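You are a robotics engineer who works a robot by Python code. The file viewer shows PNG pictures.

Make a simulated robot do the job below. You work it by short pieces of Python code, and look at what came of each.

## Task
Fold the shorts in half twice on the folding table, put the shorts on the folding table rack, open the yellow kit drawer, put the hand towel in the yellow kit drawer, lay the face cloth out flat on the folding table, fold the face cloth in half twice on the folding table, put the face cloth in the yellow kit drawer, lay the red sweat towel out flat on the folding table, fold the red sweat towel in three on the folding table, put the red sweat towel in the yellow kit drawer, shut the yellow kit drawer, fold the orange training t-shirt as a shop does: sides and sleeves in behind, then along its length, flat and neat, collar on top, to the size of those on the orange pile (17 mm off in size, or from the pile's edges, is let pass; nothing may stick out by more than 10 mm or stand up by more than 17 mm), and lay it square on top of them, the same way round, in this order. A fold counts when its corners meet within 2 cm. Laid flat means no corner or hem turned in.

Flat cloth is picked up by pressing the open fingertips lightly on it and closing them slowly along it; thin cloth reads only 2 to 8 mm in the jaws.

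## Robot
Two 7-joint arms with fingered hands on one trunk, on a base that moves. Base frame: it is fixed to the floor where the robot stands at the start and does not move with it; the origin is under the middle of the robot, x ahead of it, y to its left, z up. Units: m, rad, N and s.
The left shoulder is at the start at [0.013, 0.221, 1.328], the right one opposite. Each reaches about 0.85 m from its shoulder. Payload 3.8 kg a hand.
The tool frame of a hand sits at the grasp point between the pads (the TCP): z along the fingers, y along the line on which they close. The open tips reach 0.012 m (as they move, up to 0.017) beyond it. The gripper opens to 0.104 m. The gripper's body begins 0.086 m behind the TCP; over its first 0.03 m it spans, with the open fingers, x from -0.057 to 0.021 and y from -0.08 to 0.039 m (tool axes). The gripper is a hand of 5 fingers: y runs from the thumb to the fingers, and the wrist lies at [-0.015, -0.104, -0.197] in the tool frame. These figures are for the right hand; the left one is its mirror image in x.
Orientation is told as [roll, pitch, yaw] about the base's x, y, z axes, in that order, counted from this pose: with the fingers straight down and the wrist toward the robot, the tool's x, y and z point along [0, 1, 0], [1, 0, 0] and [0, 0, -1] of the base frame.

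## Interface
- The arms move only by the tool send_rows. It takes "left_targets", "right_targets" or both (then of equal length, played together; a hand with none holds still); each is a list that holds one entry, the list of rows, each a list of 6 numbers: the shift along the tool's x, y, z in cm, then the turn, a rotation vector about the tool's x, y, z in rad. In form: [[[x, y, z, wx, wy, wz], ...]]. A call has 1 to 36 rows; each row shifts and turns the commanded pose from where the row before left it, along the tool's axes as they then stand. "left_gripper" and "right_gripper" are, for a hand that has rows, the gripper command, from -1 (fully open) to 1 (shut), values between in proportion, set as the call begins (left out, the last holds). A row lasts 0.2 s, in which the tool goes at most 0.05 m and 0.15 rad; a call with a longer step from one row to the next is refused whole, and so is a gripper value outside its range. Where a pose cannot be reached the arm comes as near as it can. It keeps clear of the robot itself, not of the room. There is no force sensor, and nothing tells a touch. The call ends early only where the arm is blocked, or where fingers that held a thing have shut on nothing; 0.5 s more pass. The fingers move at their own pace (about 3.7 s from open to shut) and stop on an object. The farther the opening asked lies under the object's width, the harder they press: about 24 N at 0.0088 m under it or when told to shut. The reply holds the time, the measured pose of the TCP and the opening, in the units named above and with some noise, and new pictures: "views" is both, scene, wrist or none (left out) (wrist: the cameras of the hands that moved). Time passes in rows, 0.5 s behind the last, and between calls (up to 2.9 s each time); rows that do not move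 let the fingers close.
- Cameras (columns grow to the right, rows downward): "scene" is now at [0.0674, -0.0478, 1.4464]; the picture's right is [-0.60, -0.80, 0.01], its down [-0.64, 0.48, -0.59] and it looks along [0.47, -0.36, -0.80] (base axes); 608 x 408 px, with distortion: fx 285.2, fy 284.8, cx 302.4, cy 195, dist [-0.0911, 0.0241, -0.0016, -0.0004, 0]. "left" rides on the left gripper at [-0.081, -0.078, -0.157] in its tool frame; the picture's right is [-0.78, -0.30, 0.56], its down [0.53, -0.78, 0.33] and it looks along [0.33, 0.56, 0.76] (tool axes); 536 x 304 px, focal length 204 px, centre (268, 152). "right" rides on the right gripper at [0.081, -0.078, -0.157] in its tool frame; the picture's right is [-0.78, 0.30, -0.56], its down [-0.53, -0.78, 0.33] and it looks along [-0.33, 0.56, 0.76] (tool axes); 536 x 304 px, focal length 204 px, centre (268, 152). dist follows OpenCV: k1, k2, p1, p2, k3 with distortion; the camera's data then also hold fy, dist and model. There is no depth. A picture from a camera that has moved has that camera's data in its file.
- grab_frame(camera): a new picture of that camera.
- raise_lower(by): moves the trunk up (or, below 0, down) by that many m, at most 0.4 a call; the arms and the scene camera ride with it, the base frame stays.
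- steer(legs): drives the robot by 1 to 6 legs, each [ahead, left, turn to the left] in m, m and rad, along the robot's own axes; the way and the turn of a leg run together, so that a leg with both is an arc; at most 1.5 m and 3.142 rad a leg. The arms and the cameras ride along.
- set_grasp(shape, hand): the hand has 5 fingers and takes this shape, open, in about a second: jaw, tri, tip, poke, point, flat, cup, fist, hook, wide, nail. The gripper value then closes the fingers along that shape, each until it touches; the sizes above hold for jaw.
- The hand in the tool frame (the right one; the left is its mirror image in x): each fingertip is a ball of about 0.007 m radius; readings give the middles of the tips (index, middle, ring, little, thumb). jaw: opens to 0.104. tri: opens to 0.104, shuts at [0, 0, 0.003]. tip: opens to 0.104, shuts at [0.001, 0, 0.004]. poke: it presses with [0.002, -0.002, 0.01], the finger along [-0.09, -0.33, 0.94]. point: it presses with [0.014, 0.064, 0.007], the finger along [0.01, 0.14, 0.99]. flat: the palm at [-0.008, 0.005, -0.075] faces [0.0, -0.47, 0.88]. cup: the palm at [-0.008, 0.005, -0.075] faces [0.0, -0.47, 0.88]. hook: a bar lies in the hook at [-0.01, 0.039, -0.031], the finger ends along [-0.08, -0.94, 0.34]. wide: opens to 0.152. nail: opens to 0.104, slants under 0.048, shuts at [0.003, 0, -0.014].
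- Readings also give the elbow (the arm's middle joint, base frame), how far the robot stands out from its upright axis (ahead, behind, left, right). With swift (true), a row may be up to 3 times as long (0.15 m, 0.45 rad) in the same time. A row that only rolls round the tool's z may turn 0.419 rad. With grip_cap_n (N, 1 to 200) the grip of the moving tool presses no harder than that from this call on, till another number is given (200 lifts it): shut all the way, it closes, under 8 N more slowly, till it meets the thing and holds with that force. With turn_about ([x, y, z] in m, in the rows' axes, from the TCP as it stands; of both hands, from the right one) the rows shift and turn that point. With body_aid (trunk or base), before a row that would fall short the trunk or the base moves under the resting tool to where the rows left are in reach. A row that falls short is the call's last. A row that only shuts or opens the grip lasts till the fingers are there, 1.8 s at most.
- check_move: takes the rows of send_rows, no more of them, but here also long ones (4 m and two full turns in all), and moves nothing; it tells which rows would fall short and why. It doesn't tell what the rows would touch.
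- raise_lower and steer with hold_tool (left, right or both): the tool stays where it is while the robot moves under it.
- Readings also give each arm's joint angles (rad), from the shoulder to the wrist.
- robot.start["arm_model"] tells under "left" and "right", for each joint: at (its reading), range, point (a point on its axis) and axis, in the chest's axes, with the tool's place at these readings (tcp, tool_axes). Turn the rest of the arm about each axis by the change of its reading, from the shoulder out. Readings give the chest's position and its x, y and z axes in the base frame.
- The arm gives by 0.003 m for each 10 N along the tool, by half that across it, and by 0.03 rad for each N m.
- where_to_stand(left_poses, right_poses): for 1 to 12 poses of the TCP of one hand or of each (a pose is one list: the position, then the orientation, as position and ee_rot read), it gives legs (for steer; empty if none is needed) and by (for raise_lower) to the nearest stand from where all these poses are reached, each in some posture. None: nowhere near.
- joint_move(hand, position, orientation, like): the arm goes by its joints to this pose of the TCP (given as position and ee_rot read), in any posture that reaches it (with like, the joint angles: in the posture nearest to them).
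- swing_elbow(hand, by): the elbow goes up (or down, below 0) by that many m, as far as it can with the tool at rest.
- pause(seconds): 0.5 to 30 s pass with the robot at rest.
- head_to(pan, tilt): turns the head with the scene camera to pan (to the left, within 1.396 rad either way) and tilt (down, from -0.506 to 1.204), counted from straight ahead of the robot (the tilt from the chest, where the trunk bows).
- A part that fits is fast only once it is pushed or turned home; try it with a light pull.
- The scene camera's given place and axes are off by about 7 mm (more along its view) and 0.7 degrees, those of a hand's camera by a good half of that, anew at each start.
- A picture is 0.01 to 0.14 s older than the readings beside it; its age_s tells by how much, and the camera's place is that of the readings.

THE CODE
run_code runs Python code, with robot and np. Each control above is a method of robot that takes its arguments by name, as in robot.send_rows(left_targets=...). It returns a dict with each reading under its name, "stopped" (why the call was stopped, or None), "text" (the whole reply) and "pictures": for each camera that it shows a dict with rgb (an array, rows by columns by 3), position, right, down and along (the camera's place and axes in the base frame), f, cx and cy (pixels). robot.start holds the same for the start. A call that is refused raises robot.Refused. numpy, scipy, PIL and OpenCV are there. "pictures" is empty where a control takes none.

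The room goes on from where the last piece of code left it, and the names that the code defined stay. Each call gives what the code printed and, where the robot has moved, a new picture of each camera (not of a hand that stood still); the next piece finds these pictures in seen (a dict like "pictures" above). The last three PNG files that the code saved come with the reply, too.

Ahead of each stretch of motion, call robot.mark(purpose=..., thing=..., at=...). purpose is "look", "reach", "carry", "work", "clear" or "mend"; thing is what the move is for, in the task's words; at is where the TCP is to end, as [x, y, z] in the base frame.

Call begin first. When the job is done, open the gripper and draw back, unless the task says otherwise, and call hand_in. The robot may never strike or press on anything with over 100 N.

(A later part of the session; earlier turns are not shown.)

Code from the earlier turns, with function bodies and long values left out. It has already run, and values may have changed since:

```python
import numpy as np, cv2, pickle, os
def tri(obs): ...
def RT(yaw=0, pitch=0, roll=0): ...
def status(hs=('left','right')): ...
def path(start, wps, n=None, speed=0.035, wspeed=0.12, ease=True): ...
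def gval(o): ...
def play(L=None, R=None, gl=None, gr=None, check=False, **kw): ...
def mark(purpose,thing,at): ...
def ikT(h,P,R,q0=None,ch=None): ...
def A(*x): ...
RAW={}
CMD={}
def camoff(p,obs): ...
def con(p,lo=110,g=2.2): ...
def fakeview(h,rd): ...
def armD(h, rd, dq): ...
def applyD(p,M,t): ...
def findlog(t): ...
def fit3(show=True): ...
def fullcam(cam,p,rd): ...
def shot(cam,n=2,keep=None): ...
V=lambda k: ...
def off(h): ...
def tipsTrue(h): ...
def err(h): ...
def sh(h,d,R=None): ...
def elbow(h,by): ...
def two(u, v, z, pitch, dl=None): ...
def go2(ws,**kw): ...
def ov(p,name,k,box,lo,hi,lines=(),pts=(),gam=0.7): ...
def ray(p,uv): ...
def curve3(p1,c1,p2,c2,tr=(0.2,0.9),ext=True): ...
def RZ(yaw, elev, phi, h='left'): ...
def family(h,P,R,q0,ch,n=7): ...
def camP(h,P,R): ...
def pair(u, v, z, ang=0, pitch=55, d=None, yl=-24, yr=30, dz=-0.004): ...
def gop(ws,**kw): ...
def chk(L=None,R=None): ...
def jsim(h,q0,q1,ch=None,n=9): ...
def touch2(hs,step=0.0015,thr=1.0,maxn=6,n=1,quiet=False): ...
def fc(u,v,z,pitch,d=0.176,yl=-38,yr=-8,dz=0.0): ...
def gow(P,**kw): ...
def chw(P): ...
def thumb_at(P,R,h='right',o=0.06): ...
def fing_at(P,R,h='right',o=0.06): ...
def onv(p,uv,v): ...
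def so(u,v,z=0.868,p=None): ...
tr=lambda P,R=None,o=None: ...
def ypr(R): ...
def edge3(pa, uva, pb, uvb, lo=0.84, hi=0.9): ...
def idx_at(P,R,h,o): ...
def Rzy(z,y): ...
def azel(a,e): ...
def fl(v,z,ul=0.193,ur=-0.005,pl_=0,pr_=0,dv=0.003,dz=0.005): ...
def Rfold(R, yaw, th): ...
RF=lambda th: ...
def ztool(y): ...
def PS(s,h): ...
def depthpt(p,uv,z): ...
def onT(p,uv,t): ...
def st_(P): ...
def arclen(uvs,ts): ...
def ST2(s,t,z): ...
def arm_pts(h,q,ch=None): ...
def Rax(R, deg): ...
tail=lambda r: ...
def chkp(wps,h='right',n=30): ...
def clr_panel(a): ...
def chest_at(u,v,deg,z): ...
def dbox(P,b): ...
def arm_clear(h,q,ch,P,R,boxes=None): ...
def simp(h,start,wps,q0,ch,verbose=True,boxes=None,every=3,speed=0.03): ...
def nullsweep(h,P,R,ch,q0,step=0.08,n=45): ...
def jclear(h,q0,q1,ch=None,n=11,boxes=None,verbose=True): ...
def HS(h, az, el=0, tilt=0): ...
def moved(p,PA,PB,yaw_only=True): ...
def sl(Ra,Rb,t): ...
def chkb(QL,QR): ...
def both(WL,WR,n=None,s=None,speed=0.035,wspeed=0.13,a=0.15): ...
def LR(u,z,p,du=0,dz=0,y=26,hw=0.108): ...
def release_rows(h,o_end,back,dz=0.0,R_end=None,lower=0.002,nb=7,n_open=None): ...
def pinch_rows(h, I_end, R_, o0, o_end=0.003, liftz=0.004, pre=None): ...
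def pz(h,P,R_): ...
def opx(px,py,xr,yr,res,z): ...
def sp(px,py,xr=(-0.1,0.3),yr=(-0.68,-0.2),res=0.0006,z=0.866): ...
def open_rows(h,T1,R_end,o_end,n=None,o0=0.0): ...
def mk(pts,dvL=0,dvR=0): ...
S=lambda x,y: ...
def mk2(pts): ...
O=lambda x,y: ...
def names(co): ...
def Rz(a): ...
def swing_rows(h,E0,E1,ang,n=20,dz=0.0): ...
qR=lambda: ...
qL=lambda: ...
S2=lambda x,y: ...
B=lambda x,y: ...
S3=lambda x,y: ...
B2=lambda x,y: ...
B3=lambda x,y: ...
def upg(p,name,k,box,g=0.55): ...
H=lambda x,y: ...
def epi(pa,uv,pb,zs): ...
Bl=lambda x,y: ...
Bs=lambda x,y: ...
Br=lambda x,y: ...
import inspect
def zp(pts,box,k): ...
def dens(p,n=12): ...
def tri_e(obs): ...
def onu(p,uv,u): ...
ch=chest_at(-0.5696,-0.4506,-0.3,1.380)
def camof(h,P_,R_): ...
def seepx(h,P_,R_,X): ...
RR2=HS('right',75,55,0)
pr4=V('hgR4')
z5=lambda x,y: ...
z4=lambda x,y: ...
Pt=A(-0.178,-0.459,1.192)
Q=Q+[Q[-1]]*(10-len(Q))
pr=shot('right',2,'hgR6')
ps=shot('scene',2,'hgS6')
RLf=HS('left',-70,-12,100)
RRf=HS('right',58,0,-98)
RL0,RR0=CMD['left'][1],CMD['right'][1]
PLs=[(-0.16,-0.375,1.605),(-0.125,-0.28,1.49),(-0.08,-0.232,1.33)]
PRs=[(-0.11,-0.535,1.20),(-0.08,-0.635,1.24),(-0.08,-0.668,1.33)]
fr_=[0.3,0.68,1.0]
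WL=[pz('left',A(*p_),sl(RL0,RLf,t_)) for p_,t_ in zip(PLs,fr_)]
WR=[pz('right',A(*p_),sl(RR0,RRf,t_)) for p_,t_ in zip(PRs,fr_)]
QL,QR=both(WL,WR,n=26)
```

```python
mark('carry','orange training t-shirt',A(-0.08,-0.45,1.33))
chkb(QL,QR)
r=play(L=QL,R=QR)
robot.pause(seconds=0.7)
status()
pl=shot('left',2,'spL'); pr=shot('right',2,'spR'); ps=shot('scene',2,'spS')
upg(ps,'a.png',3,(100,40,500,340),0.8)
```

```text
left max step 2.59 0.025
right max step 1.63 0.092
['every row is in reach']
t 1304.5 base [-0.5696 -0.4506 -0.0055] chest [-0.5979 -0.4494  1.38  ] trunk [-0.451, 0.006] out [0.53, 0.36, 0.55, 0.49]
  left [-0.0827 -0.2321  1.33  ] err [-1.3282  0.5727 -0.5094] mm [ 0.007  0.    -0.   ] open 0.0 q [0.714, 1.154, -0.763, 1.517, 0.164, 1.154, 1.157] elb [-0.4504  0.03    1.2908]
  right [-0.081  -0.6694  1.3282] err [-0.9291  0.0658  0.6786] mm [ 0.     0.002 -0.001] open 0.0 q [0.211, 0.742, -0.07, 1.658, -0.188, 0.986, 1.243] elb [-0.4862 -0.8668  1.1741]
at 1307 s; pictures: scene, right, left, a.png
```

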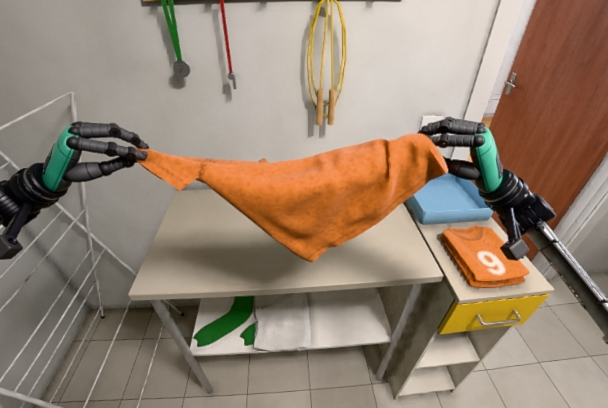

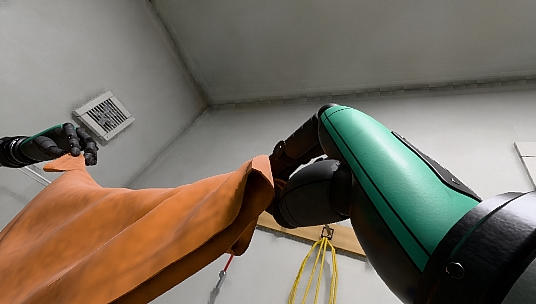

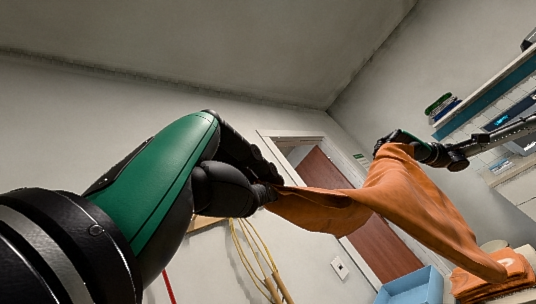

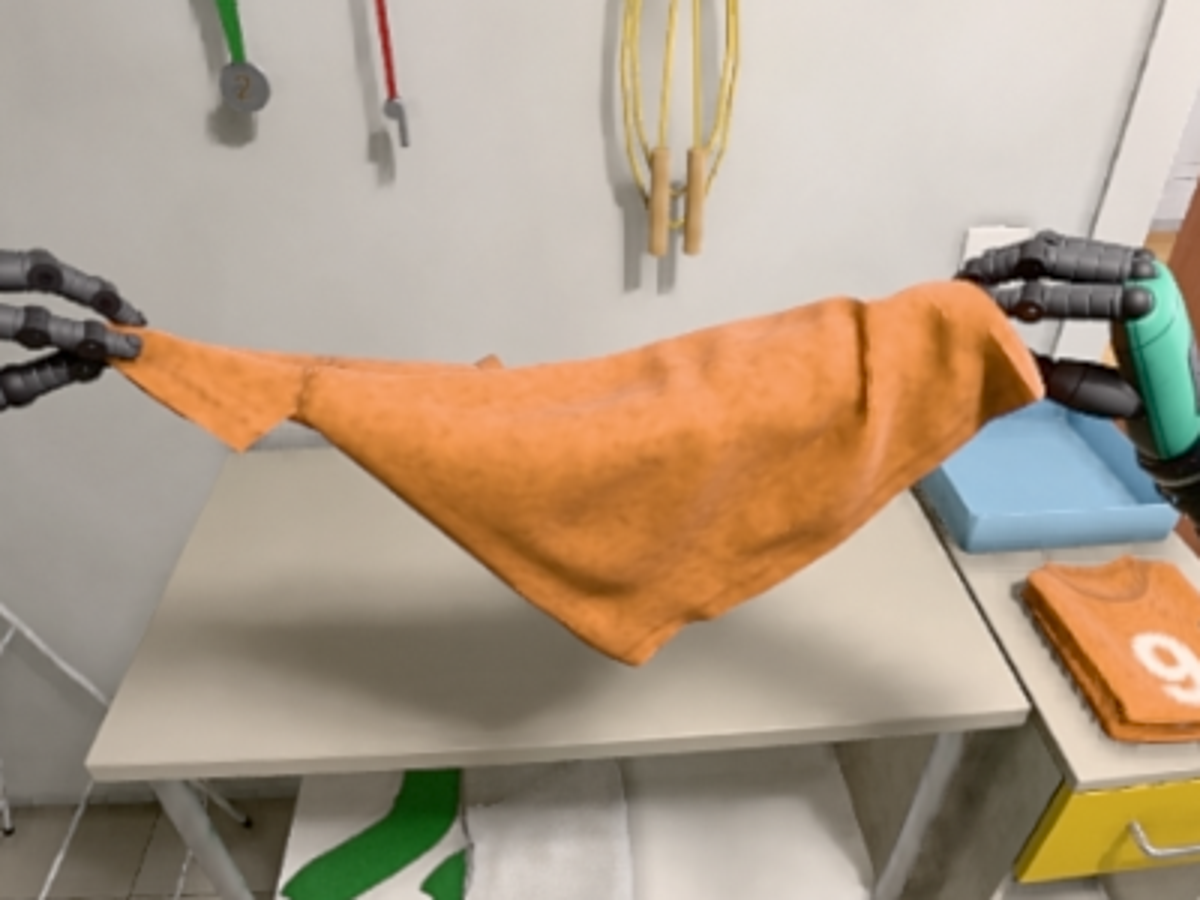

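```python
upg(ps,'a.png',9,(350,105,490,215),0.7); upg(pr,'b.png',6,(150,130,330,290),0.7); upg(pl,'c.png',5,(260,110,520,300),0.7)
```

```text
at 1307 s; pictures: a.png, b.png, c.png
```

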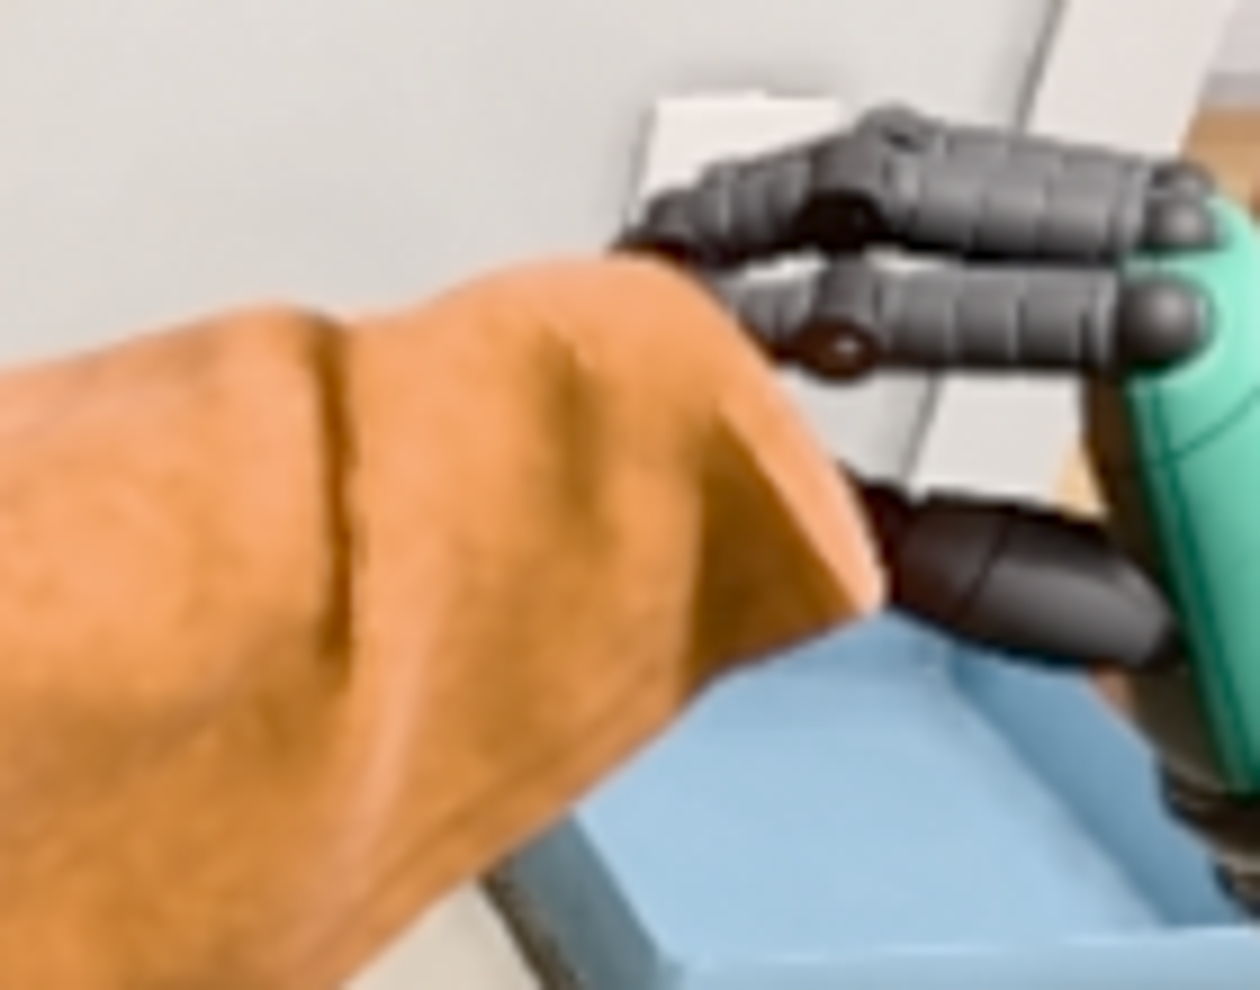

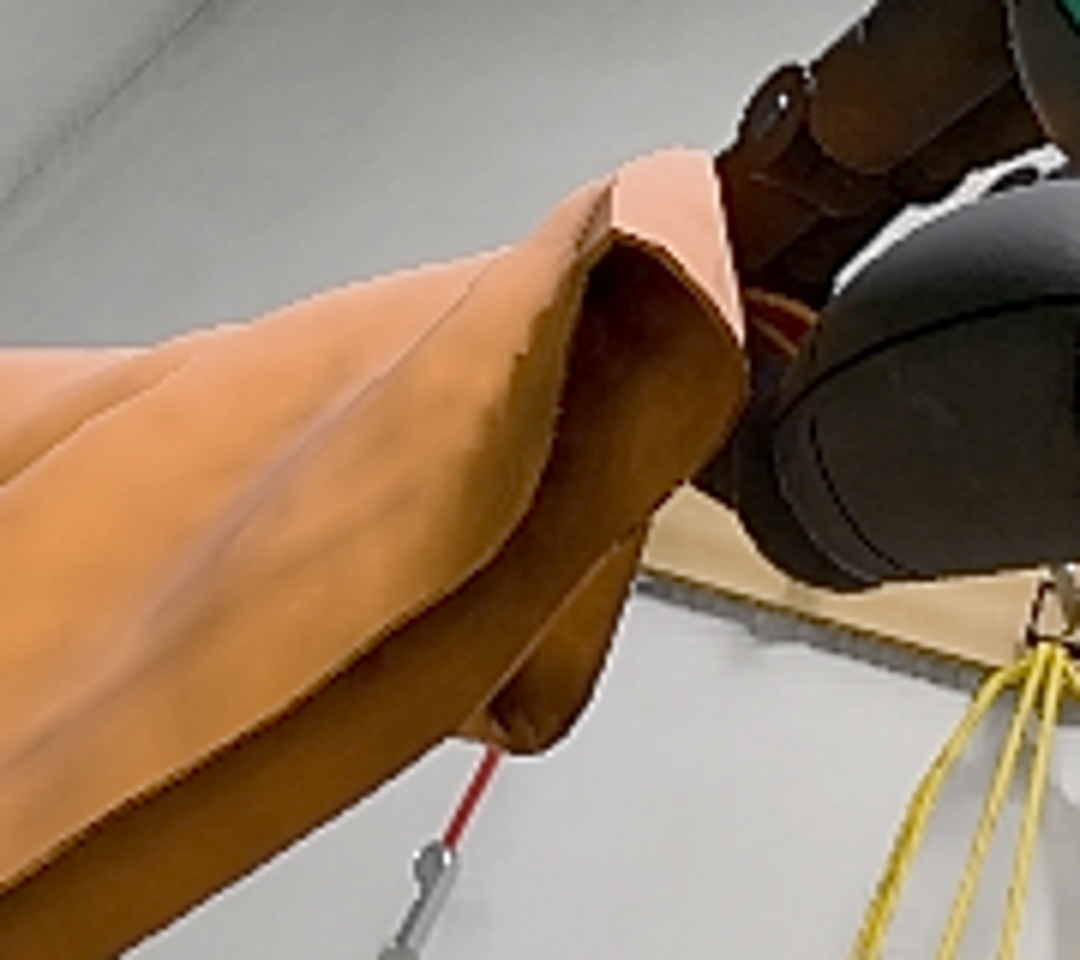

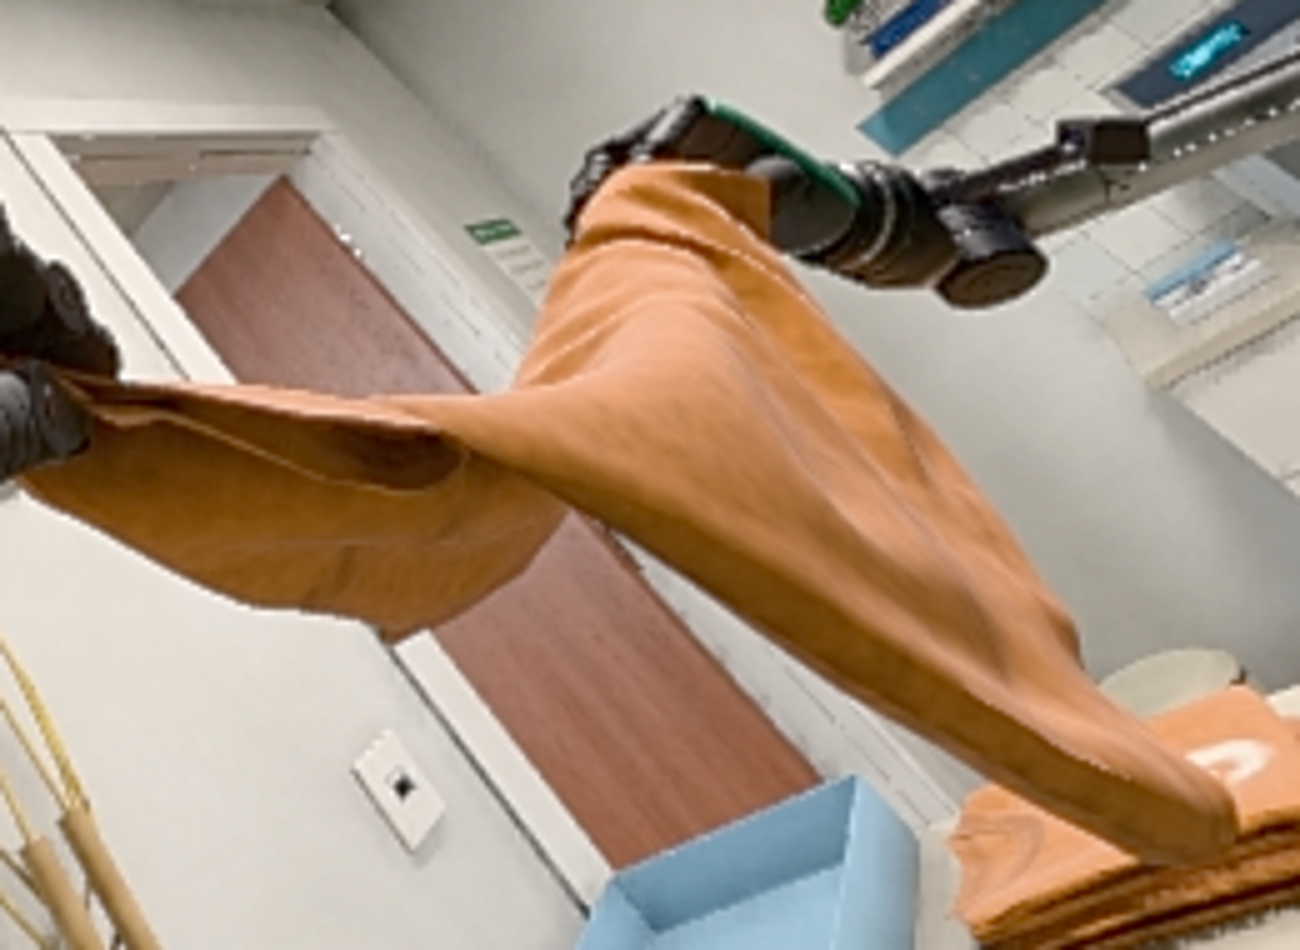

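```python
RLm=HS('left',-70,-5,110); RRm=HS('right',62,-15,-130)
WL=[pz('left',A(-0.04,-0.27,1.26),RLm)]; WR=[pz('right',A(-0.13,-0.55,1.55),RRm)]
print(simp('left',CMD['left'],WL,qL(),ch,verbose=False)); print(simp('right',CMD['right'],WR,qR(),ch,verbose=False))
QL,QR=both(WL,WR,n=9)
print(np.round([np.linalg.norm(a[0]+off('left')-b[0]-off('right')) for a,b in zip(QL,QR)],3))
if chkb(QL,QR) is not False:
    mark('mend','orange training t-shirt',A(-0.13,-0.55,1.55))
    r=play(L=QL,R=QR)
    robot.pause(seconds=0.7)
status()
ps=shot('scene',2,'spS2')
upg(ps,'a.png',3,(100,0,500,340),0.8)
```

```text
(array([ 0.7873,  0.7946, -0.8179,  1.1157,  0.0287,  1.4022,  0.9363]), (0.293, (3, 'table'), 2), np.float64(0.0001))
(array([ 1.1026,  0.8964, -0.4806,  1.7624, -0.5243,  0.9001,  1.6316]), (0.294, (0, 'panel'), 0), np.float64(0.0))
[0.428 0.412 0.399 0.391 0.388 0.39  0.397 0.408 0.413]
left max step 1.15 0.028
right max step 3.33 0.082
['every row is in reach']
t 1312.3 base [-0.5696 -0.4506 -0.0055] chest [-0.598  -0.4493  1.3803] trunk [-0.451, 0.006] out [0.57, 0.36, 0.49, 0.52]
  left [-0.0407 -0.2699  1.2622] err [-0.6985  0.3378 -0.0029] mm [ 0.002 -0.003 -0.   ] open 0.0 q [0.778, 0.799, -0.813, 1.129, 0.028, 1.398, 0.932] elb [-0.3877 -0.0346  1.239 ]
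  right [-0.1317 -0.5508  1.5487] err [-1.6698  0.5221  0.8072] mm [-0.005 -0.005 -0.002] open 0.0 q [1.1, 0.904, -0.475, 1.773, -0.527, 0.899, 1.637] elb [-0.3783 -0.8925  1.3169]
at 1314 s; pictures: scene, right, left, a.png
```

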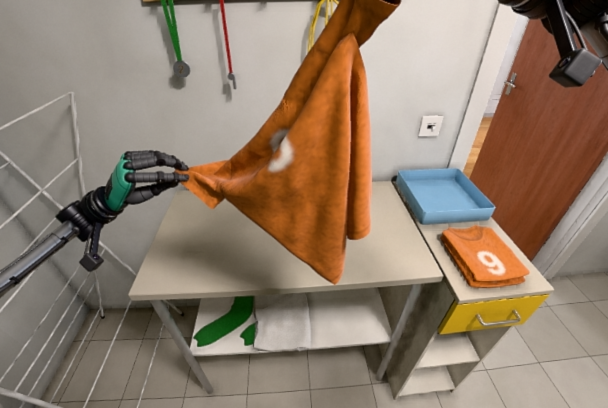

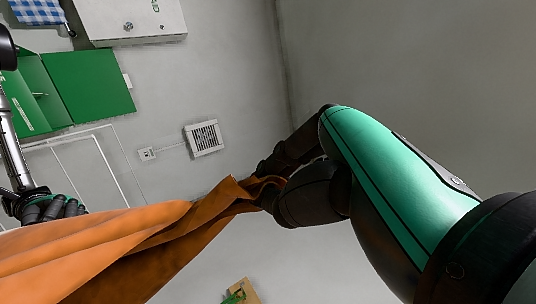

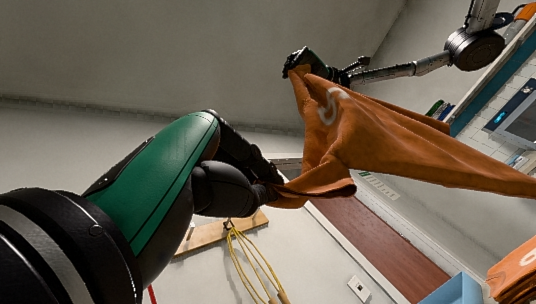

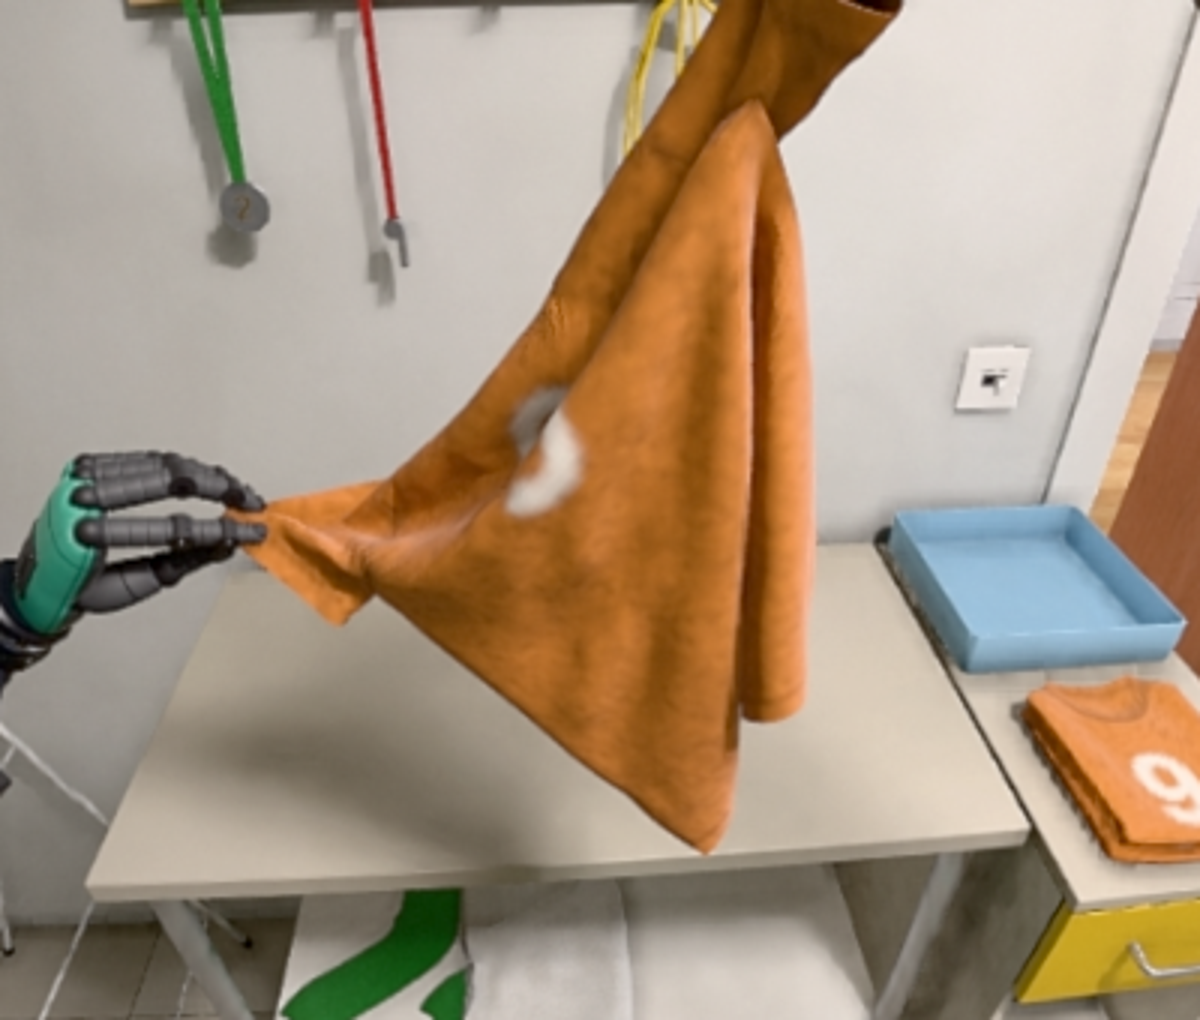

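```python
pl=shot('left',2,'spL2'); pr=shot('right',2,'spR2')
upg(pl,'a.png',6,(260,40,460,220),0.6); upg(V('hgR3'),'b.png',10,(0,35,130,125),0.9)
print([k for k in RAW.keys()][-45:])
```

```text
['redfold1', 'red3', 'red3b', 'reddr1', 'reddr2', 'reddrS', 'shut1', 'shutS', 'pileA', 'pileAS', 'pileB', 'pileBS', 'pileBL', 'heap2', 'cfL', 'cfR', 'cfS', 'cfL2', 'cfR2', 'cfS2', 'cfL3', 'cfR3', 'cfS3', 'hgL', 'hgR', 'hgS', 'hgL2', 'hgR2', 'hgS2', 'hgL3', 'hgR3', 'hgS3', 'hgL4', 'hgR4', 'hgS4', 'hgR5', 'hgS5', 'hgR6', 'hgS6', 'spL', 'spR', 'spS', 'spS2', 'spL2', 'spR2']
at 1315 s; pictures: a.png, b.png
```

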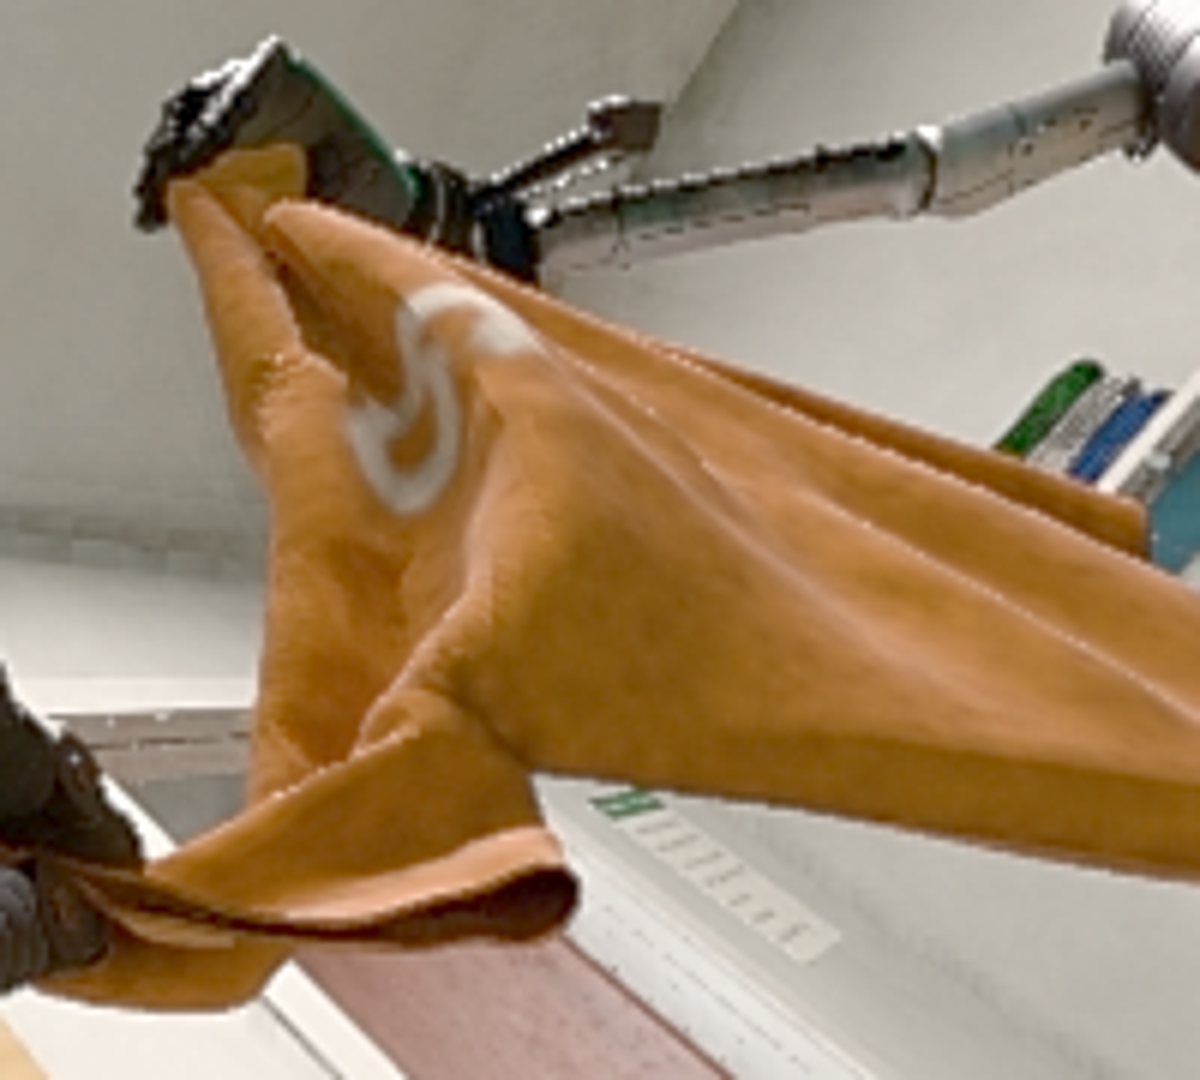

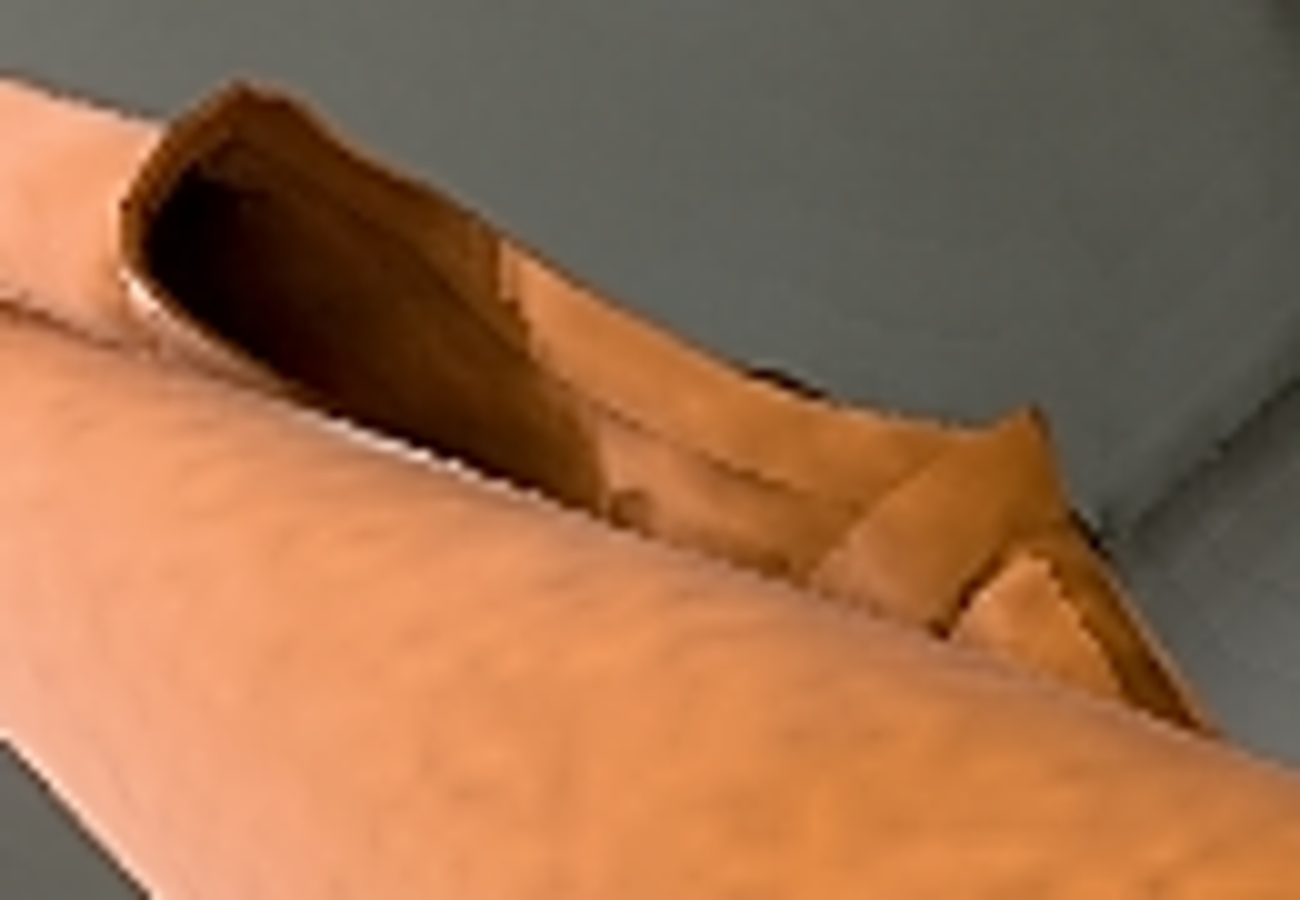

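```python
for z_ in (1.38,1.30,1.25,1.20,1.15,1.10):
    c=chest_at(-0.34,-0.5,0,z_); print(z_,np.round(c[0],3),np.round(c[1][:,0],2))
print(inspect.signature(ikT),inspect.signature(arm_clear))
def tryik(h,P_,R_,c,q0=None):
    q=np.array(q0 if q0 is not None else [0.3,0.6,-0.3,1.6,0.0,-0.4,1.0],float)
    for i in range(6): q,e=ikT(h,A(*P_),R_,q,c)
    return np.round(q,2).tolist(),round(float(e),4),arm_clear(h,q,c,A(*P_),R_),np.round(arm_pts(h,q,c)[3],2).tolist()
for zc in (1.25,1.18):
  c=chest_at(-0.35,-0.50,0,zc); print('chest',zc)
  print(' R hang',tryik('right',(0.28,-0.72,1.37),RT(45,60),c))
  print(' L hang',tryik('left',(-0.01,-0.72,1.28),HS('left',-35,-25,20),c))
  print(' R rev',tryik('right',(0.28,-0.30,1.0),RT(45,45),c))
  print(' L rev',tryik('left',(-0.01,-0.30,0.92),HS('left',-15,-20,0),c))
  print(' R end',tryik('right',(0.28,-0.48,0.885),RT(45,50),c))
  print(' L end',tryik('left',(-0.01,-0.39,0.885),RT(-25,58),c))
```

```text
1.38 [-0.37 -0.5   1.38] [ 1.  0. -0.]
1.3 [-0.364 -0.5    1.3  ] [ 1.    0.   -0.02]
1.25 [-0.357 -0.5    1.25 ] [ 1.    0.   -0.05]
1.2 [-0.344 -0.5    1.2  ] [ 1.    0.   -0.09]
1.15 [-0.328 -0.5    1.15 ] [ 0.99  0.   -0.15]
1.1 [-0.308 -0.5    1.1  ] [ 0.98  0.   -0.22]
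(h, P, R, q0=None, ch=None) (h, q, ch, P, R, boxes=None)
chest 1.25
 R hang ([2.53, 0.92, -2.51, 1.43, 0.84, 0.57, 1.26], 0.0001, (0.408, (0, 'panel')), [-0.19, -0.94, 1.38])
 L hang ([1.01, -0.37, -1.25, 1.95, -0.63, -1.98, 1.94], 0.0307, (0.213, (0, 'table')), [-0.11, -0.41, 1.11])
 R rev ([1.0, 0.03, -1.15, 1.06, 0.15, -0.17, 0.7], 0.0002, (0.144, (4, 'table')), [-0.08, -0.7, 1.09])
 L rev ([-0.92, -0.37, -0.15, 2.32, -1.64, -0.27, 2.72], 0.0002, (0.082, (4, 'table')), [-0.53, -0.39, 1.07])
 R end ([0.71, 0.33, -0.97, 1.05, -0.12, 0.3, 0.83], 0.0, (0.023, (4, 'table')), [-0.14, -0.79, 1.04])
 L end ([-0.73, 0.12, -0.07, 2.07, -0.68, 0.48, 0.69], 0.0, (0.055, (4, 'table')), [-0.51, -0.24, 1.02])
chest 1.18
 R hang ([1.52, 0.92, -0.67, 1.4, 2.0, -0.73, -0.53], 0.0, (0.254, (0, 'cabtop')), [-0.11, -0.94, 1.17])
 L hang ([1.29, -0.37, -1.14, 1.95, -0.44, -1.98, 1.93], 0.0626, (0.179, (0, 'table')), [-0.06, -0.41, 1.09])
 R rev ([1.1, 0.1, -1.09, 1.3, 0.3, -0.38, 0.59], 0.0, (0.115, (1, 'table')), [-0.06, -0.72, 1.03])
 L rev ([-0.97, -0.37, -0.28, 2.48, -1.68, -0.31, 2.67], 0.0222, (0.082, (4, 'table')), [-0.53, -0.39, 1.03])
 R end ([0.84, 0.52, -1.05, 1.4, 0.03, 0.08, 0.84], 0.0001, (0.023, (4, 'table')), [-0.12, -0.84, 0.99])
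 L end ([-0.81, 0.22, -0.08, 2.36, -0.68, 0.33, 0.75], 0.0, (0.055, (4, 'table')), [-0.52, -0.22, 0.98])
at 1315 s; pictures: none, as the robot has not moved
```

```python
PRh=A(-0.06,-0.50,1.55)
for R_ in (RT(10,60),RT(-10,60),RT(-10,70,20),HS('right',0,-20,-60),HS('right',10,-25,-45)):
    print(simp('right',CMD['right'],[pz('right',PRh,R_)],qR(),ch,verbose=False),np.round(R_[:,1],2),np.round(R_[:,2],2))
RLa=HS('left',-60,10,60)
print(simp('left',CMD['left'],[pz('left',A(-0.06,-0.42,1.15),RLa)],qL(),ch,verbose=False))
```

```text
(array([ 2.8905,  0.5482, -2.3607,  2.1252,  0.5522, -0.8738,  2.0674]), (0.427, (0, 'panel'), 0), np.float64(0.0002)) [0.49 0.09 0.87] [ 0.85  0.15 -0.5 ]
(array([ 2.5793,  0.4605, -1.9971,  2.0094,  0.7009, -1.4494,  1.8032]), (0.425, (0, 'panel'), 0), np.float64(0.0001)) [ 0.49 -0.09  0.87] [ 0.85 -0.15 -0.5 ]
(array([ 2.0248,  0.8001, -1.5876,  2.1873,  0.1272, -1.2712,  1.7203]), (0.422, (0, 'panel'), 1), np.float64(0.0001)) [ 0.34 -0.06  0.94] [ 0.93  0.18 -0.32]
(array([ 1.608 ,  0.4173, -1.1621,  2.022 , -0.1304, -1.8442,  1.6173]), (0.415, (0, 'panel'), 1), np.float64(0.0001)) [ 0.3  -0.5   0.81] [ 0.94  0.   -0.34]
(array([ 1.6957,  0.4569, -1.1446,  2.0092,  0.1512, -1.8559,  1.8564]), (0.416, (0, 'panel'), 1), np.float64(0.0001)) [ 0.42 -0.64  0.64] [ 0.89  0.16 -0.42]
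(array([ 0.3121,  0.4176, -0.7569,  1.343 ,  0.465 ,  0.9533,  0.7889]), (0.202, (3, 'table'), 6), np.float64(0.0))
at 1315 s; pictures: none, as the robot has not moved
```

```python
for PRh in (A(-0.02,-0.52,1.46),):
  for R_ in (RT(20,65),RT(5,62),HS('right',10,-15,-70),HS('right',10,-10,-45),HS('right',20,-10,-30),HS('right',0,-15,-60)):
    print(simp('right',CMD['right'],[pz('right',PRh,R_)],qR(),ch,verbose=False),np.round(R_[:,1],2),np.round(R_[:,2],2))
print(simp('right',CMD['right'],[pz('right',PRh,HS('right',10,-10,-55))],qR(),ch,every=2))
```

```text
(array([ 1.9669,  0.9723, -1.7812,  2.1482, -0.0588, -0.8228,  1.7974]), (0.419, (0, 'panel'), 1), np.float64(0.0002)) [0.4  0.14 0.91] [ 0.85  0.31 -0.42]
(array([ 2.038 ,  0.7988, -1.799 ,  2.1442,  0.1337, -1.2217,  1.7114]), (0.421, (0, 'panel'), 1), np.float64(0.0001)) [0.47 0.04 0.88] [ 0.88  0.08 -0.47]
(array([ 1.0636,  0.6087, -0.9648,  2.1368, -0.4617, -1.2652,  1.5424]), (0.399, (0, 'panel'), 3), np.float64(0.0001)) [ 0.3  -0.29  0.91] [ 0.95  0.17 -0.26]
(array([ 0.7319,  0.1539, -0.6695,  2.0607, -0.8183, -1.2787,  1.5744]), (0.318, (0, 'panel'), 11), np.float64(0.0)) [ 0.24 -0.68  0.7 ] [ 0.97  0.17 -0.17]
(array([ 0.7544,  0.1776, -0.6208,  2.1032, -0.605 , -1.3379,  1.7299]), (0.32, (0, 'panel'), 12), np.float64(0.0)) [ 0.38 -0.78  0.49] [ 0.93  0.34 -0.17]
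(array([ 0.9576,  0.3138, -0.8747,  2.0297, -0.7185, -1.4835,  1.4662]), (0.367, (0, 'panel'), 11), np.float64(0.0)) [ 0.22 -0.5   0.84] [ 0.97  0.   -0.26]
1 [-0.115 -0.547  1.536] [ 0.94  0.94 -0.43  1.91 -0.51  0.61  1.64] elb [-0.4  -0.9   1.29] (0.402, (0, 'panel')) 0.0
3 [-0.101 -0.543  1.524] [ 0.81  0.95 -0.41  2.04 -0.52  0.31  1.65] elb [-0.41 -0.9   1.27] (0.383, (0, 'panel')) 0.0
5 [-0.086 -0.539  1.512] [ 0.74  0.93 -0.45  2.14 -0.53 -0.    1.66] elb [-0.42 -0.9   1.26] (0.37, (0, 'panel')) 0.0
7 [-0.071 -0.535  1.5  ] [ 0.73  0.88 -0.54  2.21 -0.53 -0.32  1.64] elb [-0.41 -0.89  1.25] (0.358, (0, 'panel')) 0.0
9 [-0.056 -0.531  1.489] [ 0.74  0.75 -0.62  2.23 -0.54 -0.62  1.59] elb [-0.39 -0.86  1.23] (0.342, (0, 'panel')) 0.0
11 [-0.042 -0.527  1.477] [ 0.74  0.58 -0.67  2.21 -0.6  -0.89  1.54] elb [-0.37 -0.82  1.21] (0.331, (0, 'panel')) 0.0
13 [-0.027 -0.522  1.465] [ 0.76  0.39 -0.71  2.14 -0.7  -1.12  1.53] elb [-0.35 -0.77  1.19] (0.337, (0, 'panel')) 0.0
14 [-0.019 -0.52   1.459] [ 0.77  0.29 -0.72  2.09 -0.75 -1.22  1.53] elb [-0.35 -0.74  1.19] (0.346, (0, 'panel')) 0.0
(array([ 0.7736,  0.2941, -0.7228,  2.0885, -0.7519, -1.2246,  1.5342]), (0.331, (0, 'panel'), 11), np.float64(0.0))
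at 1315 s; pictures: none, as the robot has not moved
```

```python
PRh=A(-0.02,-0.52,1.46); RRh=HS('right',12,-15,-65)
RLa=HS('left',-55,-10,85)
mark('work','orange training t-shirt',A(-0.03,-0.41,1.08))
WL=[pz('left',A(-0.035,-0.33,1.15),sl(CMD['left'][1],RLa,0.5)),pz('left',A(-0.03,-0.41,1.07),RLa)]
WR=[pz('right',(PRh+A(-0.13,-0.55,1.55))/2,sl(CMD['right'][1],RRh,0.5)),pz('right',PRh,RRh)]
print(simp('left',CMD['left'],WL,qL(),ch,verbose=False))
QL,QR=both(WL,WR,n=15)
print(np.round([np.linalg.norm(a[0]+off('left')-b[0]-off('right')) for a,b in zip(QL,QR)],3)); chkb(QL,QR)
```

```text
(array([ 0.4441,  0.4547, -0.8253,  1.1106,  0.171 ,  0.9484,  0.6267]), (0.159, (4, 'table'), 7), np.float64(0.0))
[0.413 0.413 0.413 0.413 0.413 0.413 0.412 0.411 0.411 0.41  0.409 0.408 0.406 0.406 0.405]
left max step 2.03 0.043
right max step 1.14 0.124
['every row is in reach']
at 1315 s; pictures: scene
```

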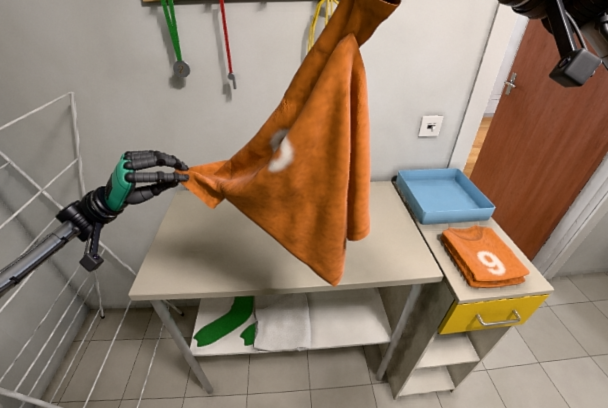

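```python
r=play(L=QL,R=QR)
mark('clear','orange training t-shirt',A(-0.10,-0.33,1.09))
RLb=HS('left',-50,10,50)
Q=[CMD['left']]*4+list(path(CMD['left'],[pz('left',A(-0.06,-0.365,1.078),RLa),pz('left',A(-0.10,-0.33,1.09),RLb)],speed=0.025))
r=play(L=Q,gl=gval(0.04))
robot.pause(seconds=1.0)
status()
pl=shot('left',2,'h2L'); pr=shot('right',2,'h2R'); ps=shot('scene',2,'h2S')
upg(ps,'a.png',3,(160,0,460,320),0.8); upg(pl,'b.png',2,(0,0,536,304),0.8)
```

```text
t 1322.9 base [-0.5696 -0.4506 -0.0055] chest [-0.598  -0.4493  1.3797] trunk [-0.451, 0.006] out [0.56, 0.36, 0.43, 0.43]
  left [-0.0993 -0.3288  1.0916] err [-0.4038  0.9583 -0.4239] mm [ 0.004 -0.002  0.005] open 0.0402 q [0.044, 0.515, -0.632, 1.424, 0.593, 1.031, 0.764] elb [-0.5216 -0.0998  1.1181]
  right [-0.0203 -0.5203  1.4597] err [-0.8719  0.0416  0.8739] mm [ 0.     0.001 -0.001] open 0.0 q [1.018, 0.574, -0.909, 2.147, -0.457, -1.281, 1.562] elb [-0.3305 -0.8104  1.2599]
at 1325 s; pictures: scene, right, left, a.png, b.png
```

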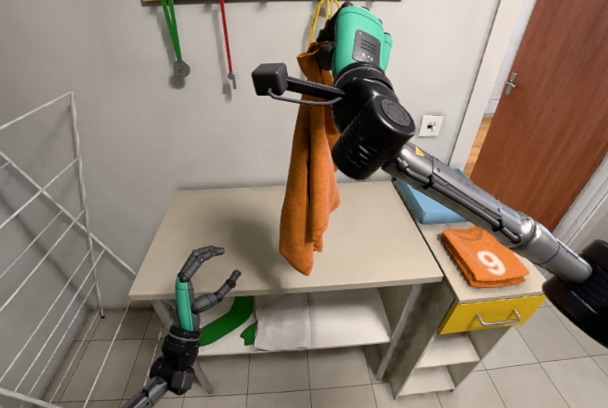

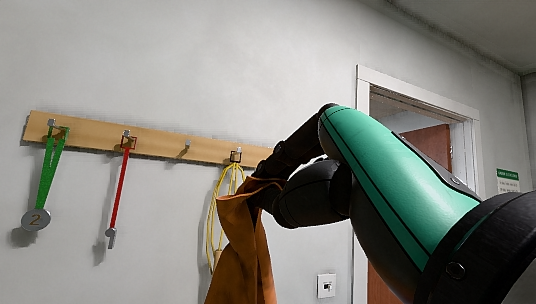

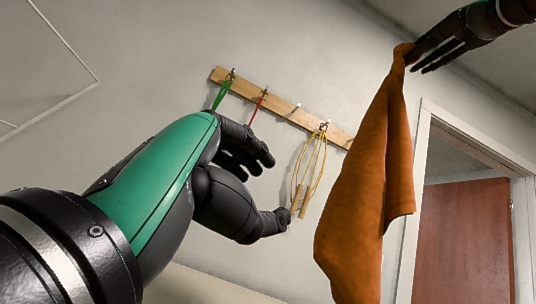

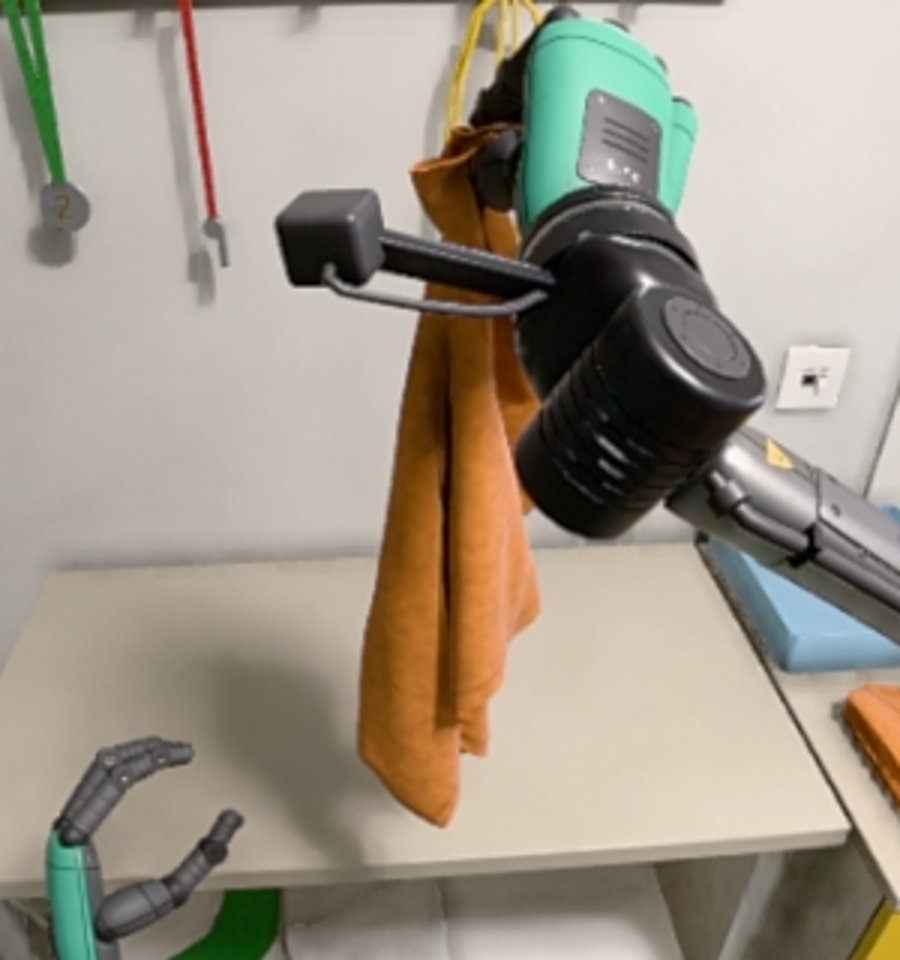

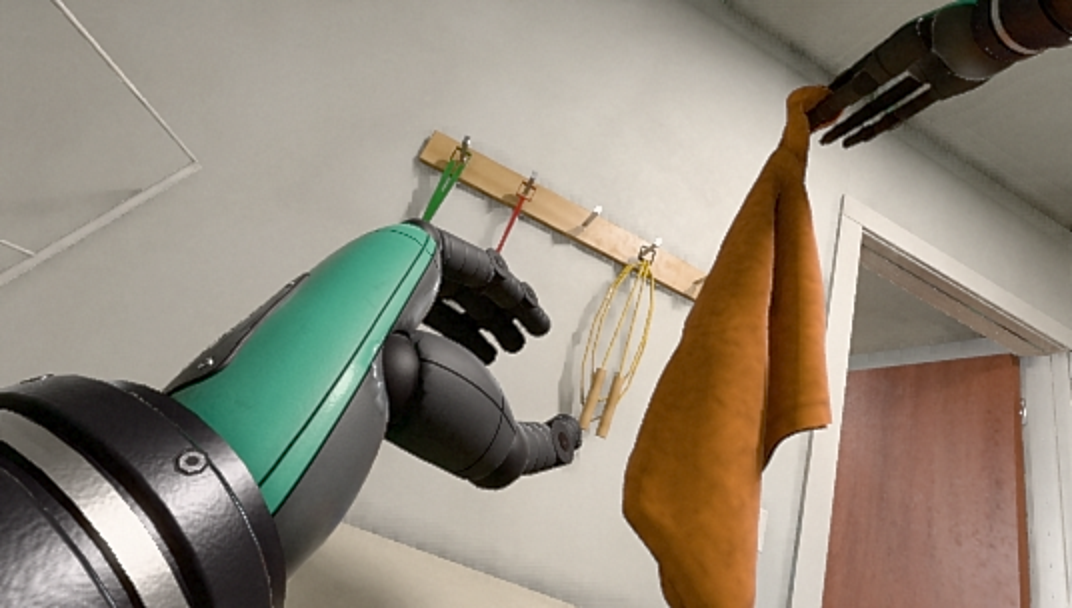

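```python
upg(ps,'a.png',9,(265,160,365,285),0.7); upg(pl,'b.png',8,(330,130,450,270),0.6)
print(pl['position'])
for s_ in [(321,250),(318,239),(326,230),(339,205),(312,250)]:
    print(s_,tri([(pl,(415,212)),(ps,s_)]))
```

```text
[-0.2849 -0.2851  1.0527]
(321, 250) (array([-0.1018, -0.5087,  1.1283]), [array([9.1, 6.1]), array([-3.8, -3.6])])
(318, 239) (array([-0.0888, -0.511 ,  1.1356]), [array([0.5, 0.3]), array([-0.2, -0.2])])
(326, 230) (array([-0.0728, -0.5288,  1.1424]), [array([0.1, 0. ]), array([-0., -0.])])
(339, 205) (array([-0.0309, -0.5663,  1.1623]), [array([-5.1, -3.9]), array([2.8, 2.7])])
(312, 250) (array([-0.1059, -0.4956,  1.1277]), [array([3.5, 2.4]), array([-1.4, -1.4])])
at 1325 s; pictures: a.png, b.png
```

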